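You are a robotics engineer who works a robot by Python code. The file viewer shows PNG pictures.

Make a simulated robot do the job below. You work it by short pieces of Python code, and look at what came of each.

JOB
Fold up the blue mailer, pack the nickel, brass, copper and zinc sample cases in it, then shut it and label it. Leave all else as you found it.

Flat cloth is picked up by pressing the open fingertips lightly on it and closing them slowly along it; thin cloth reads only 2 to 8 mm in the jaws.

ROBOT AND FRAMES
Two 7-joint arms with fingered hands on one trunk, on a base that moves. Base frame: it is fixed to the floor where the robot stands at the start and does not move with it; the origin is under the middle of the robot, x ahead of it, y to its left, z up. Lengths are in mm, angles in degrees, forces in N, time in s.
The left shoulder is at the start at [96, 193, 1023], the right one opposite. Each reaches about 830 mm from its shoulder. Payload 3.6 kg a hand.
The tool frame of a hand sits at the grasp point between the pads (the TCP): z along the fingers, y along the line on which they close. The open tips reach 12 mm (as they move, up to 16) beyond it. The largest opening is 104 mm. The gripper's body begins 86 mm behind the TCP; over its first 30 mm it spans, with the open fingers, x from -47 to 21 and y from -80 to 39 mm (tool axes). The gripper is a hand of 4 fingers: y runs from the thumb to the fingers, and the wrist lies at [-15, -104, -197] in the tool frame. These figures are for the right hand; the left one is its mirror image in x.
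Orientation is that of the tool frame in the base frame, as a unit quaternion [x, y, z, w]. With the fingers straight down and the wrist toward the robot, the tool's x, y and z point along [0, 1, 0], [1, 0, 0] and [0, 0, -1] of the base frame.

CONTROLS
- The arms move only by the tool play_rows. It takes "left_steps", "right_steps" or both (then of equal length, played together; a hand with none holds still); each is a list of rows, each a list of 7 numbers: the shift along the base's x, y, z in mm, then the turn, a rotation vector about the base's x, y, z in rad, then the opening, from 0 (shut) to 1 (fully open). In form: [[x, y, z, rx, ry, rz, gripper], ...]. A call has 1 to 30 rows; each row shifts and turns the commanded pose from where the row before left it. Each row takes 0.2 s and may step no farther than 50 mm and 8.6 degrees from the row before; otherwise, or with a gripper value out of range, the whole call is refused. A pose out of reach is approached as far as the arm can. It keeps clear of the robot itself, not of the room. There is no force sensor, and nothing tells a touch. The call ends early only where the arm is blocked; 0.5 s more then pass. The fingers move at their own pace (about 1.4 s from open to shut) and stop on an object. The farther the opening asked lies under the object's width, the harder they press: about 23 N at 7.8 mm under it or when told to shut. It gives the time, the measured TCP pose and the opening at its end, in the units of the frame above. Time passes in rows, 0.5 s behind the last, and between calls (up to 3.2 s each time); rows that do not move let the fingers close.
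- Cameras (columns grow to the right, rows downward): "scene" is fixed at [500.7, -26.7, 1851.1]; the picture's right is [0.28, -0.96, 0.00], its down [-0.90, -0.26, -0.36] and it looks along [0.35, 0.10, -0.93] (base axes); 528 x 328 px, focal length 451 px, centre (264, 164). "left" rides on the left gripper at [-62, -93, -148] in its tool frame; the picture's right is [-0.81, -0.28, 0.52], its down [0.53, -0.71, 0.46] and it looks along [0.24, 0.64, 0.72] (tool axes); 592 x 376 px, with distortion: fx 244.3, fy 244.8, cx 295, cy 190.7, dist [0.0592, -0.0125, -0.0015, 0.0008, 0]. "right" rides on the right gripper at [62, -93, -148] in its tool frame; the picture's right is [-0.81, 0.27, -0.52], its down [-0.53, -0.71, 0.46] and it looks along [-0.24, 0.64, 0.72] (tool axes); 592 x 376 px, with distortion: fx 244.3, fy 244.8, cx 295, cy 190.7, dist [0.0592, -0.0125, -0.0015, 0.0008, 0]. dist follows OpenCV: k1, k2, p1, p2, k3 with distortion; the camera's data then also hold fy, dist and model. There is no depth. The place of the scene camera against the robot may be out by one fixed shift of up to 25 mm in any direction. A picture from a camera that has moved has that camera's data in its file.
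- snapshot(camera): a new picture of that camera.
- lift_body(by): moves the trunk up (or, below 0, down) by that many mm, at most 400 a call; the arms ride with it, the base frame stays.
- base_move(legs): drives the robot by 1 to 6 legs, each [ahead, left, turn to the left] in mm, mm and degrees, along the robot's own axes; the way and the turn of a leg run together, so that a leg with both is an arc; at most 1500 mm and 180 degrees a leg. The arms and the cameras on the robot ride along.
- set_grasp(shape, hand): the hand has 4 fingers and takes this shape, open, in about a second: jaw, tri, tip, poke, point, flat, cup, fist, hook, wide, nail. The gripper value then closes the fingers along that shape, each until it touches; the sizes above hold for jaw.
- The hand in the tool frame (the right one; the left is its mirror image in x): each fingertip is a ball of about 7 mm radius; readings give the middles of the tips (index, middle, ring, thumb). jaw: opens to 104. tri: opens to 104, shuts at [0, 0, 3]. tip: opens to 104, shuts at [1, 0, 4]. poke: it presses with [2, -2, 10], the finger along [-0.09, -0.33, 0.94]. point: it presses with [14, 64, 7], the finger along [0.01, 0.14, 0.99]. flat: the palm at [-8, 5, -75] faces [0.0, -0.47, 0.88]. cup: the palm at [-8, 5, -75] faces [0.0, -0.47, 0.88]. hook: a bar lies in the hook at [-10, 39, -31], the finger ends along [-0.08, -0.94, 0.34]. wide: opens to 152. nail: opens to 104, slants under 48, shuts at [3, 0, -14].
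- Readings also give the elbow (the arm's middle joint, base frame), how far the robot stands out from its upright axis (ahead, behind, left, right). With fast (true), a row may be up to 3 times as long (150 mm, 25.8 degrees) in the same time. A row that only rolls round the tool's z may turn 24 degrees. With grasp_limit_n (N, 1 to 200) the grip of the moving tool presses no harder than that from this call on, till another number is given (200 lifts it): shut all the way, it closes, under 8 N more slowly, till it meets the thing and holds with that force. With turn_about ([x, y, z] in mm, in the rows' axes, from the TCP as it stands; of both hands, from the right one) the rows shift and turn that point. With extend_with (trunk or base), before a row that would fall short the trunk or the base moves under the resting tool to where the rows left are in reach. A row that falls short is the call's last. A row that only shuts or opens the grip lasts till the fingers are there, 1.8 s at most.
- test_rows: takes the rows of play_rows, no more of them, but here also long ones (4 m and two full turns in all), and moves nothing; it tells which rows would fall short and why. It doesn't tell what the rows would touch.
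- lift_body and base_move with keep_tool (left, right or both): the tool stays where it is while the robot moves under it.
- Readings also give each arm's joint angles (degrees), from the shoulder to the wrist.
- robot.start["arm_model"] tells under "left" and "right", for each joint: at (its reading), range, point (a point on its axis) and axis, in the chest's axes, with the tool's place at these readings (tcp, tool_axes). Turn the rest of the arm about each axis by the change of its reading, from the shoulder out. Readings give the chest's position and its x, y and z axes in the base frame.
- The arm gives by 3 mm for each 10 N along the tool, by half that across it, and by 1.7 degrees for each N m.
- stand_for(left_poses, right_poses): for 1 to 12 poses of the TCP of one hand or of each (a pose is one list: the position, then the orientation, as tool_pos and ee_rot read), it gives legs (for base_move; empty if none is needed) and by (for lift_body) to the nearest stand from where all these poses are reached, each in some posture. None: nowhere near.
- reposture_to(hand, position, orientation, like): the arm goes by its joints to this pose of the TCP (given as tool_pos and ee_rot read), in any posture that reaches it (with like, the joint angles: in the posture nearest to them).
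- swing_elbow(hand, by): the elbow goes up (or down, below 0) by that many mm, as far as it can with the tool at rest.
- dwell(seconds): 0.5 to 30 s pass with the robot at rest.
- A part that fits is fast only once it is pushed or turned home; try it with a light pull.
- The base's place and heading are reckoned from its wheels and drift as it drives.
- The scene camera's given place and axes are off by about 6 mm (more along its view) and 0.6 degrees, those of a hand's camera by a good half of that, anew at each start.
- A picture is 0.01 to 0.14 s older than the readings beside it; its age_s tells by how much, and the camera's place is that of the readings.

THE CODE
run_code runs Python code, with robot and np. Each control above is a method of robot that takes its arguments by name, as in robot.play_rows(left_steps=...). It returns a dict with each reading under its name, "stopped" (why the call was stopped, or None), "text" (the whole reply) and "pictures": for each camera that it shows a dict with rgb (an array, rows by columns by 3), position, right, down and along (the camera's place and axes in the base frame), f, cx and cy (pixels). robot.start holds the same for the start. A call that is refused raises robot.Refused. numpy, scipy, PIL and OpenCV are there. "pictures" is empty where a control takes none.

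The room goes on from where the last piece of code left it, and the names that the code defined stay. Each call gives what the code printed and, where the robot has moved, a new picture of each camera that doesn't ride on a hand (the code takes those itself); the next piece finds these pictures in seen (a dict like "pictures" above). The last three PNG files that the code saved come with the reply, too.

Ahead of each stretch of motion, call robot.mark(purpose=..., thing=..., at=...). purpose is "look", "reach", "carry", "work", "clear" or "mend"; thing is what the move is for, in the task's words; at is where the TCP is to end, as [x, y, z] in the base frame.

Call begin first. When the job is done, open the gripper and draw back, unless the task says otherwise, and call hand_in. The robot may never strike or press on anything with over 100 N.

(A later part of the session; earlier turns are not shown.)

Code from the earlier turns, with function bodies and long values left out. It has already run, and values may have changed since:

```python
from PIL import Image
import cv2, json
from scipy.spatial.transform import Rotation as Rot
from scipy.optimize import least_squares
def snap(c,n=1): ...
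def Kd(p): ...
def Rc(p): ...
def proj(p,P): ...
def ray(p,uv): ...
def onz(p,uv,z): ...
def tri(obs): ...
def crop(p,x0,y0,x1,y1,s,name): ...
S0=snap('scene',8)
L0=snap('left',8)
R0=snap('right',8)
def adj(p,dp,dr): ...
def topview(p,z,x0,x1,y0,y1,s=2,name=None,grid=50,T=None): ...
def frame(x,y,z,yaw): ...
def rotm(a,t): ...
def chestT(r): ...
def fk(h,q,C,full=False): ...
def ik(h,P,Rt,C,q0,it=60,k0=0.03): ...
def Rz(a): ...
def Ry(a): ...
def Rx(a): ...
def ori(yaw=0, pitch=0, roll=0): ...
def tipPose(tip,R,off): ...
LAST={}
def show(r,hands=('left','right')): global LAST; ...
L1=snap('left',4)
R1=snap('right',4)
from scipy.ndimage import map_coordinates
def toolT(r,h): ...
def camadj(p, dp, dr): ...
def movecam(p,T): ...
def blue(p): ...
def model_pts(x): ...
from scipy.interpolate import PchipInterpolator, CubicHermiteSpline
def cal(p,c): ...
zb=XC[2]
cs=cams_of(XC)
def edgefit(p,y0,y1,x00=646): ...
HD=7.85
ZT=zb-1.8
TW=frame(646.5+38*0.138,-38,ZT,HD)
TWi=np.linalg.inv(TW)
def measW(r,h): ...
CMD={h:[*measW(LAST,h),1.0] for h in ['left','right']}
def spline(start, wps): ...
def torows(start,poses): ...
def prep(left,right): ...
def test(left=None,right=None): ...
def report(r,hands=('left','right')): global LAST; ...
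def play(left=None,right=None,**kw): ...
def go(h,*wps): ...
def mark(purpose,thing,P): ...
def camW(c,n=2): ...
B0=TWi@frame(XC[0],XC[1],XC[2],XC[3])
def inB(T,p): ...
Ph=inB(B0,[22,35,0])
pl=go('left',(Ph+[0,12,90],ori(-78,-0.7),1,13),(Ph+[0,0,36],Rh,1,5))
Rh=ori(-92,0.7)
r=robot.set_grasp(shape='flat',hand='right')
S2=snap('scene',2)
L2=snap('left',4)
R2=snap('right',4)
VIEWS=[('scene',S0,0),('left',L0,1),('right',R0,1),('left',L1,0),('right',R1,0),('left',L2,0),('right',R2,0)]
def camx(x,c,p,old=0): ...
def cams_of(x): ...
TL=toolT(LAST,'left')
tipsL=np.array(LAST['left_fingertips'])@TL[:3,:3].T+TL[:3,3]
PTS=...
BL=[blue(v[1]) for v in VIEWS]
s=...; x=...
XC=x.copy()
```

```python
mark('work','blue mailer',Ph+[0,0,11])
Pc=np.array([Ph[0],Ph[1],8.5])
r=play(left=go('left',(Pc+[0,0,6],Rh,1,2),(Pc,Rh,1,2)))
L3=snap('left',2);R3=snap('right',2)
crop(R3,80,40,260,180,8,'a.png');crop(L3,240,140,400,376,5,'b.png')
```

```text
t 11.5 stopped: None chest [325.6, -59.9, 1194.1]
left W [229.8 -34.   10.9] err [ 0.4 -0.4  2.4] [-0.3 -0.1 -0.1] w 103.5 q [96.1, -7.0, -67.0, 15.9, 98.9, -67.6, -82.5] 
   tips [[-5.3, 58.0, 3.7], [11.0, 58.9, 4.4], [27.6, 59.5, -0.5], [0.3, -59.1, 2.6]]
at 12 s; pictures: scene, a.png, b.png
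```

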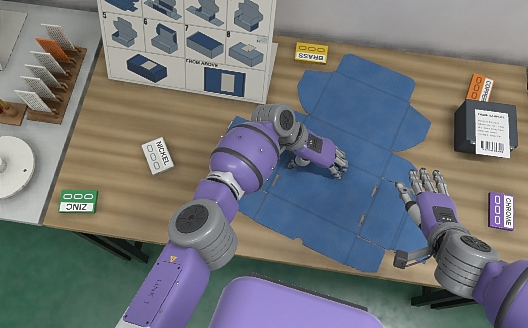

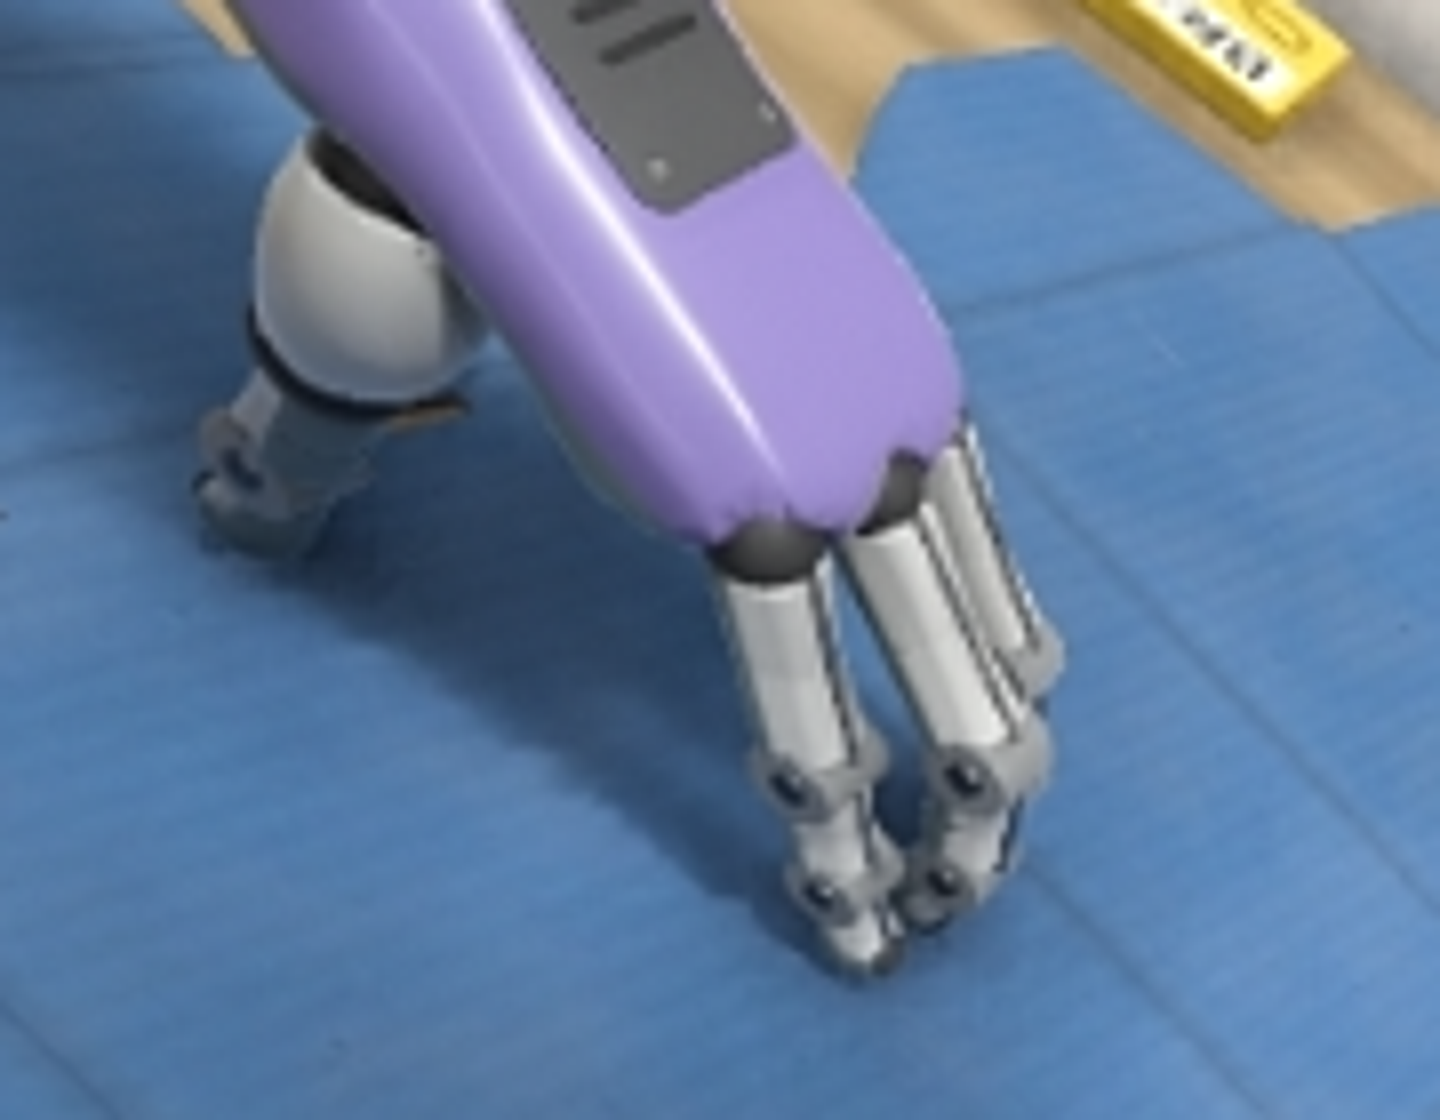

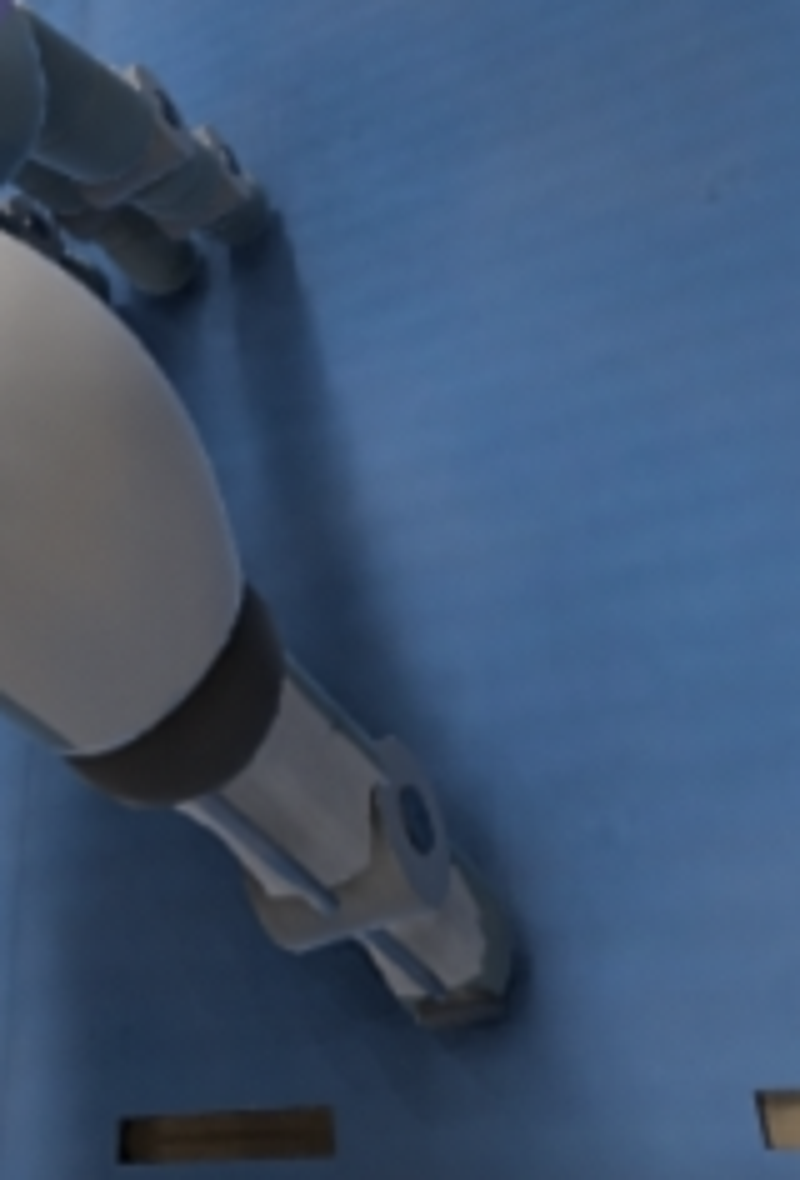

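```python
Pc=np.array([Ph[0]-1,Ph[1],6.3])
r=play(left=go('left',(Pc,Rh,1,1)))
```

```text
t 12.2 stopped: None chest [325.4, -59.8, 1194.1]
left W [229.8 -33.9  10.5] err [ 1.5 -0.3  4.2] [-0.6 -0.  -0.1] w 103.8 q [96.1, -7.2, -66.7, 15.2, 99.1, -67.6, -83.2] 
   tips [[-5.3, 58.0, 3.7], [11.0, 58.9, 4.4], [27.6, 59.5, -0.5], [-0.4, -60.6, 2.0]]
at 12 s; pictures: scene
```

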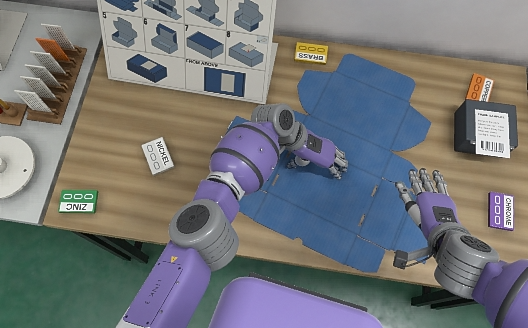

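```python
r3=robot.snapshot(camera='right'); R3=r3['pictures']['right']; TL=toolT(LAST,'left'); TLi=np.linalg.inv(TL)
cR=movecam(cal(R3,'right'),TLi); cL=movecam(cal(snap('left'),'left'),TLi); cS=movecam(cal(snap('scene',3),'scene'),TLi)
def onx(p,uv,x):
    v=ray(p,uv)[0]; return p['position']+v*(x-p['position'][0])/v[0]
for nm,uv,x_ in [('iMCP',(770,550),-13),('iPIP disc',(790,780),-18),('iDIP disc',(822,897),-14),('mMCP',(895,490),10),('mPIP disc',(962,780),2),('mDIP',(942,882),3),('thIP disc',(237,462),-10),('th ball',(355,300),-8),('back plate corner',(665,210),-5),('back plate c2',(795,145),25)]:
    print(nm,onx(cR,np.array(uv)/8+[80,40],x_))
for nm,uv,x_ in [('thIP disc',(968,912),-10),('th ring',(830,850),0),('th ball',(750,700),0),('th root',(650,620),0),('iPIP',(818,487),-18),('iDIP',(856,515),-14),('iMCP',(690,460),-13)]:
    print(nm,onx(cL,np.array(uv)/3,x_))
print(cR['position'],cL['position'])
crop(cS,230,90,370,200,10,'a.png')
```

```text
iMCP [-13.   30.5 -80.1]
iPIP disc [-18.   43.6 -41.5]
iDIP disc [-14.   52.  -12.8]
mMCP [ 10.   36.  -83.4]
mPIP disc [  2.   62.6 -42.7]
mDIP [  3.   64.8 -13.8]
thIP disc [-10.  -55.9 -20.7]
th ball [ -8.  -37.5 -67.9]
back plate corner [  -5.     4.  -116.4]
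back plate c2 [  25.     3.6 -115. ]
thIP disc [-10.  -54.  -18.8]
th ring [  0.  -42.8 -43.4]
th ball [  0.  -18.5 -58.2]
th root [ -0.  -12.2 -80.8]
iPIP [-18.   37.9 -41.4]
iDIP [-14.   54.1 -12. ]
iMCP [-13.   16.  -81.4]
[-237.1  143.7 -326. ] [ -62.5  -91.7 -149. ]
at 12 s; pictures: a.png
```

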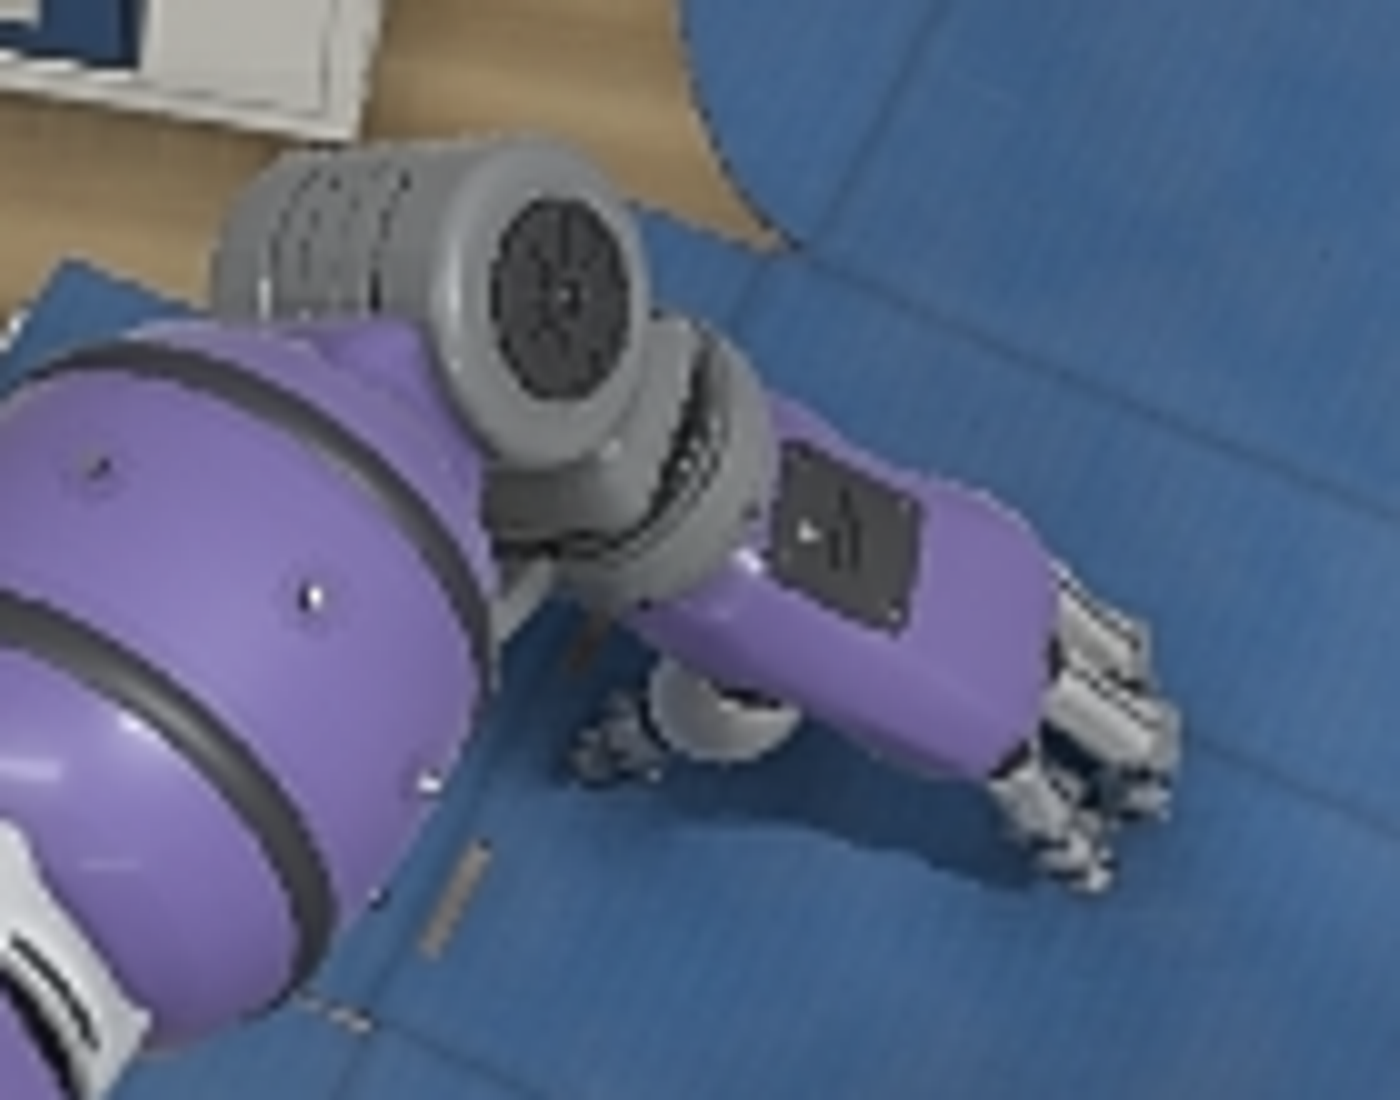

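```python
from matplotlib.path import Path as MPath
```

```text
Traceback (most recent call last):
  File "code19", line 2, in <module>
    from matplotlib.path import Path as MPath
ModuleNotFoundError: No module named 'matplotlib'
at 12 s; pictures: none, as the robot has not moved
```

```python
TH=3.0
def HT(R=np.eye(3),t=(0,0,0)):
    T=np.eye(4); T[:3,:3]=R; T[:3,3]=t; return T
def hinge(p,ax,a):
    R=rotm(ax,np.radians(a)); p=np.array(p,float); return HT(R,p-R@p)
ANG0=dict(F=0,B=0,lid=0,tuck=0,eFL=0,eFR=0,eBL=0,eBR=0,oL=0,sL=0,iL=0,oR=0,sR=0,iR=0,dL=0,dR=0)
POLY={'base':[(-77.5,-119),(77.5,-119),(77.5,119),(-77.5,119)],
'F':[(-77.5,-116.5),(-77.5,116.5),(-154.7,116.5),(-154.7,11),(-147,8),(-143.5,0),(-147,-8),(-154.7,-11),(-154.7,-116.5)],
'B':[(77.5,-116.5),(155,-116.5),(155,116.5),(77.5,116.5)],'lid':[(155,-108.5),(305.5,-108.5),(305.5,108.5),(155,108.5)],
'tuck':[(305.5,-103),(360,-103),(371,-97),(377,-83),(377,83),(371,97),(360,103),(305.5,103)]}
for sd,sg in (('L',1),('R',-1)):
    m=lambda P:[(a,b*sg) for a,b in P]
    POLY['eF'+sd]=m([(-81,116.5),(-81,188.3),(-136.5,188.3),(-149,164.5),(-153,116.5)])
    POLY['eB'+sd]=m([(81,116.5),(81,188.3),(136.5,188.3),(149,164.5),(153,116.5)])
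    POLY['o'+sd]=m([(-78.5,119),(78.5,119),(78.5,196.5),(-78.5,196.5)])
    POLY['s'+sd]=m([(-75,196.5),(75,196.5),(75,203),(-75,203)])
    POLY['i'+sd]=m([(-75,203),(75,203),(71,279),(-71,279)])
    POLY['d'+sd]=m([(158,108.5),(160,122),(170,137),(190,156),(221,176),(274.5,176),(299,108.5)])
def panelT(TBx,A):
    a={**ANG0,**A}; T={'base':TBx}
    T['F']=TBx@hinge((-77.5,0,0),(0,1,0),a['F']); T['B']=TBx@hinge((77.5,0,0),(0,-1,0),a['B'])
    T['lid']=T['B']@hinge((155,0,0),(0,-1,0),a['lid']); T['tuck']=T['lid']@hinge((305.5,0,0),(0,-1,0),a['tuck'])
    for sd,sg in (('L',1),('R',-1)):
        ax=(sg,0,0)
        T['eF'+sd]=T['F']@hinge((0,116.5*sg,0),ax,a['eF'+sd]); T['eB'+sd]=T['B']@hinge((0,116.5*sg,0),ax,a['eB'+sd])
        T['o'+sd]=TBx@hinge((0,119*sg,0),ax,a['o'+sd]); T['s'+sd]=T['o'+sd]@hinge((0,196.5*sg,0),ax,a['s'+sd]); T['i'+sd]=T['s'+sd]@hinge((0,203*sg,0),ax,a['i'+sd])
        T['d'+sd]=T['lid']@hinge((0,108.5*sg,0),ax,a['d'+sd])
    return T
def polydist(Q,poly):
    P=np.array(poly,float); A=P; B=np.roll(P,-1,0); d=B-A
    t=np.clip(((Q[:,None,:]-A)*d).sum(2)/(d*d).sum(1),0,1); e=np.linalg.norm(Q[:,None,:]-A-t[...,None]*d,axis=2).min(1)
    c=((A[:,1]>Q[:,None,1])!=(B[:,1]>Q[:,None,1]))&(Q[:,None,0]<A[:,0]+(Q[:,None,1]-A[:,1])*d[:,0]/np.where(d[:,1]==0,1e-9,d[:,1]))
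    return np.where(c.sum(1)%2==1,0,e)
TIPS={'flat':np.array([[12.2,93,-20.7],[-9.7,104.1,-17.3],[-31,94.6,-21.6],[47.9,51.4,-44.2]])}
def jawtips(g):
    o=np.array([[5.8,58,3.6],[-10.8,58.9,4.1],[-27.8,59.6,-0.5],[-0.5,-59,2.3]]); s_=np.array([[6,7,4],[-11,7,4],[-27,8,0],[0,-8,3.]])
    t=s_+(o-s_)*g; t[:,2]+=2*np.sin(np.pi*g); return t
MCP=np.array([[13,18,-85.],[-10,24,-88],[-33,18,-85],[0,-22,-92]])
def chain(K,T,Ls,dors):
    d=np.linalg.norm(T-K); e1=(T-K)/d; e2=dors-e1*(dors@e1); e2/=np.linalg.norm(e2)
    Ls=np.array(Ls,float); Ls*=max(1,d/Ls.sum()); bs=np.linspace(0,1.9,60)
    an=np.stack([0*bs,-bs,-1.7*bs],1); z=(Ls*np.exp(1j*an)).cumsum(1); k=np.argmin(np.abs(np.abs(z[:,2])-d)); z=z[k]*np.exp(-1j*np.angle(z[k,2]))
    return [K]+[K+e1*c.real+e2*c.imag for c in z[:2]]+[T]
def handballs(h,tips):
    out=[];nm=[]
    def seg(a,b,r0,r1,n,name):
        for t in np.linspace(0,1,n): out.append([*(np.array(a)*(1-t)+np.array(b)*t),r0*(1-t)+r1*t]); nm.append(name)
    for i,(Ls,name) in enumerate([((49,32,18),'index'),((57,31,19),'middle'),((52,31,18),'ring')]):
        c=chain(MCP[i],tips[i],Ls,np.array([0,.8,-.6])); seg(c[0],c[1],11,10,7,name+'1'); seg(c[1],c[2],10,8,5,name+'2'); seg(c[2],c[3],8,7,4,name+'3')
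        seg(MCP[i]*[0.9,1,1]+[-1,-6,-4],[-15+(1-i)*14,-58,-137],15,22,7,'palm')
    c=chain(MCP[3],tips[3],(54,27,23),np.array([0.2,-1,0.])); seg(c[0]*.6+c[1]*.4,c[0]*.45+c[1]*.55,20,19,2,'thball'); seg(c[0],c[1],14,13,6,'th1'); seg(c[1],c[2],12,11,4,'th2'); seg(c[2],c[3],10,8,4,'th3')
    seg([-15,-68,-149],[-15,-104,-197],37,52,3,'wrist'); seg([62,-97,-155],[62,-102,-163],19,19,2,'cam'); seg([20,-85,-165],[55,-100,-165],10,10,4,'cam')
    o=np.array(out)
    if h=='left': o[:,0]*=-1
    return o,np.array(nm)
_hb={}
def hb(h,shape,g=1):
    k=(h,shape,round(g,2))
    if k not in _hb: _hb[k]=handballs(h,jawtips(g) if shape=='jaw' else (TIPS[shape](g) if callable(TIPS[shape]) else TIPS[shape]))
    return _hb[k]
def ballsW(h,pose,shape):
    o,nm=hb(h,shape,pose[2]); return o[:,:3]@pose[1].T+pose[0],o[:,3],nm
WT=-2.8; XE=0.0
def clear(h,pose,shape,TBx,A,lim=6,table=True):
    C,rad,nm=ballsW(h,pose,shape); out={}
    for k,T in panelT(TBx,A).items():
        Q=(C-T[:3,3])@T[:3,:3]; e=polydist(Q[:,:2],POLY[k]); d=np.hypot(e,np.maximum(np.abs(Q[:,2])-TH/2,0))-rad
        j=np.argmin(d)
        if d[j]<lim: out[k]=(round(float(d[j]),1),str(nm[j]),'in' if Q[j,2]>0 else 'out')
    if table:
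        d=np.hypot(np.maximum(XE-C[:,0],0),np.maximum(np.maximum(C[:,2]-WT,WT-30-C[:,2]),0))-rad; j=np.argmin(d)
        if d[j]<lim: out['table']=(round(float(d[j]),1),str(nm[j]))
    return out
def handgap(pl,sl,pr,sr):
    a,ra,na=ballsW('left',pl,sl); b,rb,nb=ballsW('right',pr,sr); d=np.linalg.norm(a[:,None]-b[None],axis=2)-ra[:,None]-rb[None]
    i,j=np.unravel_index(np.argmin(d),d.shape); return round(float(d[i,j]),1),str(na[i]),str(nb[j])
def overlay(p,TBx,A,name,s=3,box=None,only=None,extra=None):
    H,Wd=p['rgb'].shape[:2]; x0,y0,x1,y1=box or (0,0,Wd,H)
    im=np.array(Image.fromarray(p['rgb'][y0:y1,x0:x1]).resize(((x1-x0)*s,(y1-y0)*s),Image.BICUBIC))
    lines=[]
    if TBx is not None:
      for k,T in panelT(TBx,A).items():
        if only and k not in only: continue
        P=np.array(POLY[k],float); lines.append(np.c_[P,np.zeros(len(P))]@T[:3,:3].T+T[:3,3])
    for P in lines+list(extra or []):
        Q=np.concatenate([np.linspace(a,b,8) for a,b in zip(P,np.roll(P,-1,0))]); uv=(proj(p,Q)-[x0,y0])*s
        for a,b in zip(uv[:-1],uv[1:]):
            if np.all(np.isfinite([a,b])) and np.abs([a,b]).max()<6000: cv2.line(im,tuple((a*4).astype(int).tolist()),tuple((b*4).astype(int).tolist()),(255,60,0),1,cv2.LINE_AA,2)
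    if name: Image.fromarray(im).save(name)
    return im
B0=TWi@frame(XC[0],XC[1],ZT-1.3,XC[3]); print(B0[:3,3],XC[3]-HD)
SW0=movecam(cal(S0,'scene'),TWi)
OB={'boardFR':(797,311),'boardBR':(834,130),'brass1':(884,183),'brass2':(980,194),'nickel':(522,499),'disp1':(1364,455),'disp2':(1364,335),'chrome':(1465,680),'edge1':(300,701),'edge2':(1300,857)}
OBW={k:onz(SW0,np.array(v)/3,WT)[0] for k,v in OB.items()}; print(OBW)
cs=cams_of(XC); zb=ZT-1.0
print(edgefit(cs[0],-550,150),edgefit(cs[1],-180,200),edgefit(cs[2],-180,130))
```

```text
[199.4 -63.7  -1.3] -17.538182783431942
{'boardFR': array([399.2, 112.1,  -2.8]), 'boardBR': array([590. , 107.5,  -2.8]), 'brass1': array([540.4,  54.6,  -2.8]), 'brass2': array([542.3, -32.2,  -2.8]), 'nickel': array([191.7, 308.3,  -2.8]), 'disp1': array([ 338.7, -374.5,   -2.8]), 'disp2': array([ 452. , -374. ,   -2.8]), 'chrome': array([ 158.4, -453.3,   -2.8]), 'edge1': array([  1.1, 440.5,  -2.8]), 'edge2': array([   3. , -328.9,   -2.8])}
[7.87, 649.74, 1.6] [8.15, 649.86, 0.28] [8.33, 648.44, 0.62]
at 12 s; pictures: none, as the robot has not moved
```

```python
XE=3.0
def boxT(x,y,yaw,z=-1.3): return frame(x,y,z,yaw)
rel=np.linalg.inv(B0)@HT(CMD['left'][1],CMD['left'][0])
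n=16; drag=[]; mins={}
for k in range(1,n+1):
    t=k/n; sx=3*t*t-2*t**3; t2=np.clip((t-0.25)/0.75,0,1); s2=3*t2*t2-2*t2**3
    T=boxT(199.4+(45-199.4)*sx,-63.7*(1-s2),-17.54*(1-s2)); Hh=T@rel; drag.append((Hh[:3,3]+[0,0,1.0*sx],Hh[:3,:3],1.0))
    for nm in ['boardFR','brass1','brass2','nickel']:
        q=(OBW[nm]-T[:3,3])@T[:3,:3]; d=min(polydist(q[None,:2],P)[0] for P in POLY.values()); mins[nm]=min(mins.get(nm,999),round(d))
print(mins, drag[-1][0])
B1=boxT(45,0,0)
FT=TIPS['flat']
def onwall(TBx,A,key,R,r_uv,h='right',shape='flat',tip=1,side=-1,gap=0,g=1,parts=('index3','middle3','ring3')):
    # pose with the fingertips touching the panel from outside (side -1) or inside (+1) about panel point r_uv
    T=panelT(TBx,A)[key]; o,nm=hb(h,shape,g); tp=o[nm==['index3','middle3','ring3','th3'][tip]][-1,:3]
    P=inB(T,[*r_uv,0])-R@tp; n=T[:3,2]*side; sel=np.isin(nm,parts)
    d=((o[sel,:3]@R.T+P-T[:3,3])@n-o[sel,3]-TH/2).min()
    return P+n*(gap-d)
fw=[]
for th,yaw,pit,r_ in [(0,48,30,52),(20,50,28,54),(40,53,24,56),(60,56,20,58),(80,59,16,60),(95,61,13,60),(110,63,10,60)]:
    R=ori(yaw,pit); P=onwall(B1,{'F':th},'F',R,(-77.5-r_,-85)); fw.append((P,R,1.0))
    q,e,m=ik('right',P,R,TWi@chestT(LAST),[20,80,-30,125,10,-40,40],it=100)
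    print(th,P,clear('right',fw[-1],'flat',B1,{'F':th}),clear('left',drag[-1],'jaw',B1,{'F':th},lim=25,table=False),handgap(drag[-1],'jaw',fw[-1],'flat'),q,round(m),round(e[0]))
```

```text
{'boardFR': 9, 'brass1': 43, 'brass2': 28, 'nickel': 60} [63.5 37.4  7.3]
0 [-146.2 -139.1  -84.6] {'F': (-4.5, 'middle2', 'out'), 'eFR': (-10.0, 'ring1', 'out')} {'base': (-3.9, 'th3', 'in'), 'B': (11.2, 'ring3', 'in'), 'oL': (17.0, 'th3', 'in')} (158.2, 'index3', 'middle3') [-25.3  32.6   0.9 115.2 -62.9  30.4  71.1] 29 0
20 [-150.2 -143.   -62.6] {'F': (0.4, 'ring2', 'out'), 'eFR': (-3.3, 'ring2', 'out')} {'base': (-3.9, 'th3', 'in'), 'B': (11.2, 'ring3', 'in'), 'oL': (17.0, 'th3', 'in')} (160.3, 'index2', 'middle3') [  19.8   77.7  -72.6  121.  -111.   -29.5  141.1] 23 0
40 [-147.7 -149.5  -37.2] {'F': (0.3, 'ring2', 'out'), 'eFR': (0.0, 'ring2', 'out')} {'base': (-3.9, 'th3', 'in'), 'B': (11.2, 'ring3', 'in'), 'oL': (17.0, 'th3', 'in')} (156.6, 'index2', 'middle3') [  10.9   83.3  -59.6  127.9 -106.4  -21.5  138.4] 16 0
60 [-137.5 -155.8  -12.5] {'F': (0.0, 'ring3', 'out'), 'eFR': (0.5, 'ring2', 'out')} {'base': (-3.9, 'th3', 'in'), 'B': (11.2, 'ring3', 'in'), 'oL': (17.0, 'th3', 'in')} (147.3, 'index1', 'middle3') [ 11.8  89.1 -55.  133.3 -97.  -14.7 133.6] 11 0
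80 [-121.5 -161.7    8.7] {'F': (0.0, 'ring3', 'out'), 'eFR': (3.1, 'ring3', 'out')} {'base': (-3.9, 'th3', 'in'), 'B': (11.2, 'ring3', 'in'), 'oL': (17.0, 'th3', 'in')} (134.6, 'index1', 'middle3') [ 38.1  92.5 -72.8 136.5 -78.2  -5.1 119.9] 7 0
95 [-104.9 -165.6   20.1] {'F': (-0.0, 'ring3', 'out'), 'eFR': (4.9, 'ring3', 'out')} {'base': (-3.9, 'th3', 'in'), 'B': (11.2, 'ring3', 'in'), 'oL': (17.0, 'th3', 'in')} (122.1, 'index1', 'middle3') [  1.5  95.3 -30.7 137.1  -6.5  -2.3  53.6] 7 0
110 [ -85.7 -169.3   27.2] {'F': (-0.0, 'ring3', 'out')} {'base': (-3.9, 'th3', 'in'), 'B': (11.2, 'ring3', 'in'), 'oL': (17.0, 'th3', 'in')} (108.3, 'index1', 'middle3') [-17.2 101.5  -8.2 135.9  25.2  -2.7  28.1] 8 0
at 12 s; pictures: none, as the robot has not moved
```

```python
n=18; drag=[]; mins={}
for k in range(1,n+1):
    t=k/n; t1=min(1,t/0.9); sx=3*t1*t1-2*t1**3; t2=np.clip((t-0.33)/0.67,0,1); s2=3*t2*t2-2*t2**3
    T=boxT(199.4+(45-199.4)*sx,-63.7*(1-s2),-17.54*(1-s2)); Hh=T@rel; drag.append((Hh[:3,3]+[0,0,1.0*sx],Hh[:3,:3],1.0))
    for nm in ['boardFR','brass1','brass2','nickel']:
        q=(OBW[nm]-T[:3,3])@T[:3,:3]; d=min(polydist(q[None,:2],P)[0] for P in POLY.values()); mins[nm]=min(mins.get(nm,999),round(d))
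print(mins)
fw=[]
for th,yaw,pit,r_,v_ in [(0,42,34,50,-68),(20,45,31,54,-70),(40,48,26,56,-72),(60,52,20,58,-75),(80,56,14,60,-78),(95,59,10,60,-80),(110,61,6,60,-82)]:
    R=ori(yaw,pit); P=onwall(B1,{'F':th},'F',R,(-77.5-r_,v_)); fw.append((P,R,1.0))
    print(th,P,clear('right',fw[-1],'flat',B1,{'F':th}))
Rpre=ori(42,30); Ppre=tipPose((-140,-115,-28),Rpre,FT[1])
rp=go('right',(np.array([-90,-215,130.]),ori(22,10),1,8),(np.array([-190,-190,0.]),ori(38,24),1,6),(Ppre,Rpre,1,4))
for k,p in enumerate(rp):
    if k%2==1: print(k,p[0],clear('right',p,'flat',B1,{},lim=30))
test(left=drag,right=rp)
print(robot.test_rows(right_steps=torows(CMD['right'],rp+[(fw[0][0]-[0,0,14],fw[0][1],1)]+fw))['text'])
```

```text
{'boardFR': 9, 'brass1': 43, 'brass2': 28, 'nickel': 69}
0 [-145.9 -112.1  -88.3] {'F': (-5.9, 'ring2', 'out'), 'eFR': (-6.7, 'ring1', 'out')}
20 [-151.8 -119.9  -64.6] {'F': (-1.1, 'ring2', 'out'), 'eFR': (-1.5, 'ring2', 'out')}
40 [-150.  -129.4  -38.2] {'F': (-0.0, 'ring2', 'out'), 'eFR': (1.2, 'ring2', 'out')}
60 [-141.2 -141.5  -11.9] {'F': (-0.0, 'ring3', 'out'), 'eFR': (3.1, 'ring2', 'out')}
80 [-125.4 -152.8   12.2] {'F': (-0.0, 'ring3', 'out'), 'eFR': (5.8, 'ring2', 'out')}
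95 [-108.  -160.3   25.2] {'F': (0.0, 'ring3', 'out')}
110 [ -88.9 -166.3   34. ] {'F': (0.0, 'ring3', 'out')}
1 [  51.1 -218.2  187.7] {}
3 [   5.3 -217.5  173.4] {}
5 [ -45.6 -216.4  153.2] {}
7 [ -90. -215.  130.] {}
9 [-129.5 -210.2   95.9] {}
11 [-166.5 -200.8   48.7] {}
13 [-190. -190.    0.] {}
15 [-201.8 -174.9  -54.6] {'F': (19.1, 'middle3', 'in'), 'eFR': (15.1, 'ring3', 'in')}
17 [-207.1 -162.3  -95. ] {}
right hand would fall short: row 3, 4, 5, 6, 7, 8, 9, 10, 11, 12, 13, 14, 15 (row 3: joint 4 at its end (1 is at the shoulder); short by 4.0 mm and 0.0 degrees; another posture of the arm reaches the last pose; with extend_with the robot looks for a place from which the rows are in reach)
left fingertips at the last pose, as now bent (base frame): [[728.0, -47.0, 809.0], [744.0, -41.0, 808.0], [760.0, -35.0, 812.0], [686.0, 64.0, 808.0]]
right fingertips at the last pose, as now bent (base frame): [[506.0, -167.0, 773.0], [530.0, -172.0, 773.0], [541.0, -193.0, 778.0], [454.0, -183.0, 777.0]]
right hand would fall short: row 3, 4, 5, 6, 7, 8, 9, 10, 11, 12, 13, 14, 15, 16, 17, 18, 19, 20, 21, 22, 23, 24, 25, 26 (row 3: joint 4 at its end (1 is at the shoulder); short by 4.0 mm and 0.0 degrees; another posture of the arm reaches the last pose; with extend_with the robot looks for a place from which the rows are in reach)
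right fingertips at the last pose, as now bent (base frame): [[609.0, -127.0, 868.0], [633.0, -125.0, 863.0], [652.0, -139.0, 871.0], [567.0, -153.0, 890.0]]
at 12 s; pictures: scene
```

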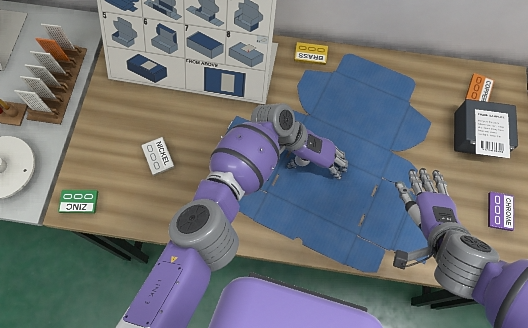

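```python
n=18; drag=[]; YB=-12
for k in range(1,n+1):
    t=k/n; t1=min(1,t/0.9); sx=3*t1*t1-2*t1**3; t2=np.clip((t-0.3)/0.7,0,1); s2=3*t2*t2-2*t2**3
    T=boxT(199.4+(45-199.4)*sx,YB+(-63.7-YB)*(1-s2),-17.54*(1-s2)); Hh=T@rel; drag.append((Hh[:3,3]+[0,0,1.0*sx],Hh[:3,:3],1.0))
B1=boxT(45,YB,0)
def fwpath(B):
    fw=[]
    for th,yaw,pit,r_,v_,gp in [(0,42,34,50,-68,6),(20,45,31,54,-70,1),(40,48,26,56,-72,0),(60,52,20,58,-75,0),(80,56,14,60,-78,0),(95,59,10,60,-80,0),(110,61,6,60,-82,0)]:
        R=ori(yaw,pit); fw.append((onwall(B,{'F':th},'F',R,(-77.5-r_,v_),gap=gp),R,1.0))
    return fw
fw=fwpath(B1)
Rpre=ori(42,30); Ppre=tipPose((-135,-135,-30),Rpre,FT[1])
rp=go('right',(np.array([-10,-300,120.]),ori(22,2),1,6),(np.array([-140,-305,10.]),ori(40,14),1,6),(Ppre,Rpre,1,6))
for k,p in enumerate(rp):
    if k%2==1: print(k,p[0],clear('right',p,'flat',B1,{},lim=30))
print(robot.test_rows(right_steps=torows(CMD['right'],rp+[(fw[0][0]-[0,0,10],fw[0][1],1)]+fw))['text'])
```

```text
1 [  61.  -245.1  177.8] {}
3 [  27.3 -280.6  150.6] {}
5 [ -10. -300.  120.] {}
7 [ -53.3 -302.7   86.5] {}
9 [-101.7 -304.4   48.1] {}
11 [-140. -305.   10.] {}
13 [-167.8 -278.   -31.1] {'eFR': (24.7, 'middle3', 'in')}
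15 [-190.7 -223.8  -71.8] {'eFR': (10.7, 'middle3', 'out')}
17 [-202.1 -182.3  -97. ] {'eFR': (29.3, 'ring3', 'out')}
every row is in reach
right fingertips at the last pose, as now bent (base frame): [[610.0, -139.0, 868.0], [635.0, -137.0, 863.0], [653.0, -150.0, 871.0], [569.0, -165.0, 890.0]]
at 12 s; pictures: scene
```

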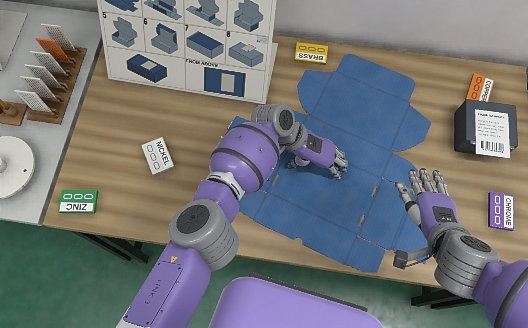

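```python
rp=go('right',(np.array([-10,-300,120.]),ori(22,2),1,8),(np.array([-175,-305,-10.]),ori(40,16),1,10))
mark('carry','blue mailer',drag[-1][0])
r=play(left=drag,right=rp)
def views(TBx=None,A={},sbox=(150,60,460,328),cams=('scene','left','right')):
    global VS; VS={c:camW(c) for c in ('scene','left','right')}
    for c,nm in zip(('scene','left','right'),'abc'):
        if c in cams: overlay(VS[c],TBx,A,nm+'.png',s=5 if c=='scene' else 3,box=sbox if c=='scene' else None)
views(B1,{})
```

```text
t 16.3 stopped: None chest [325.6, -60.0, 1194.4]
left W [64.2 26.   8.9] err [0.7 0.6 1.6] [-0.5 -0.  -0.2] w 99.2 q [78.9, 37.1, -75.3, 105.7, 67.1, -51.5, -12.8] 
   tips [[-5.3, 58.0, 3.7], [10.4, 61.2, 2.4], [27.6, 59.5, -0.5], [0.5, -60.8, 1.8]]
right W [-174.6 -304.8   -9. ] err [0.4 0.2 1. ] [-0.2  0.1 -0. ] w 0.1 q [98.8, 116.7, -137.9, 123.3, 13.8, 20.5, 24.4] 
   tips [[10.6, 94.1, -20.6], [-10.7, 102.8, -15.1], [-33.1, 97.9, -23.2], [39.7, 55.5, -46.9]]
at 16 s; pictures: scene, a.png, b.png, c.png
```

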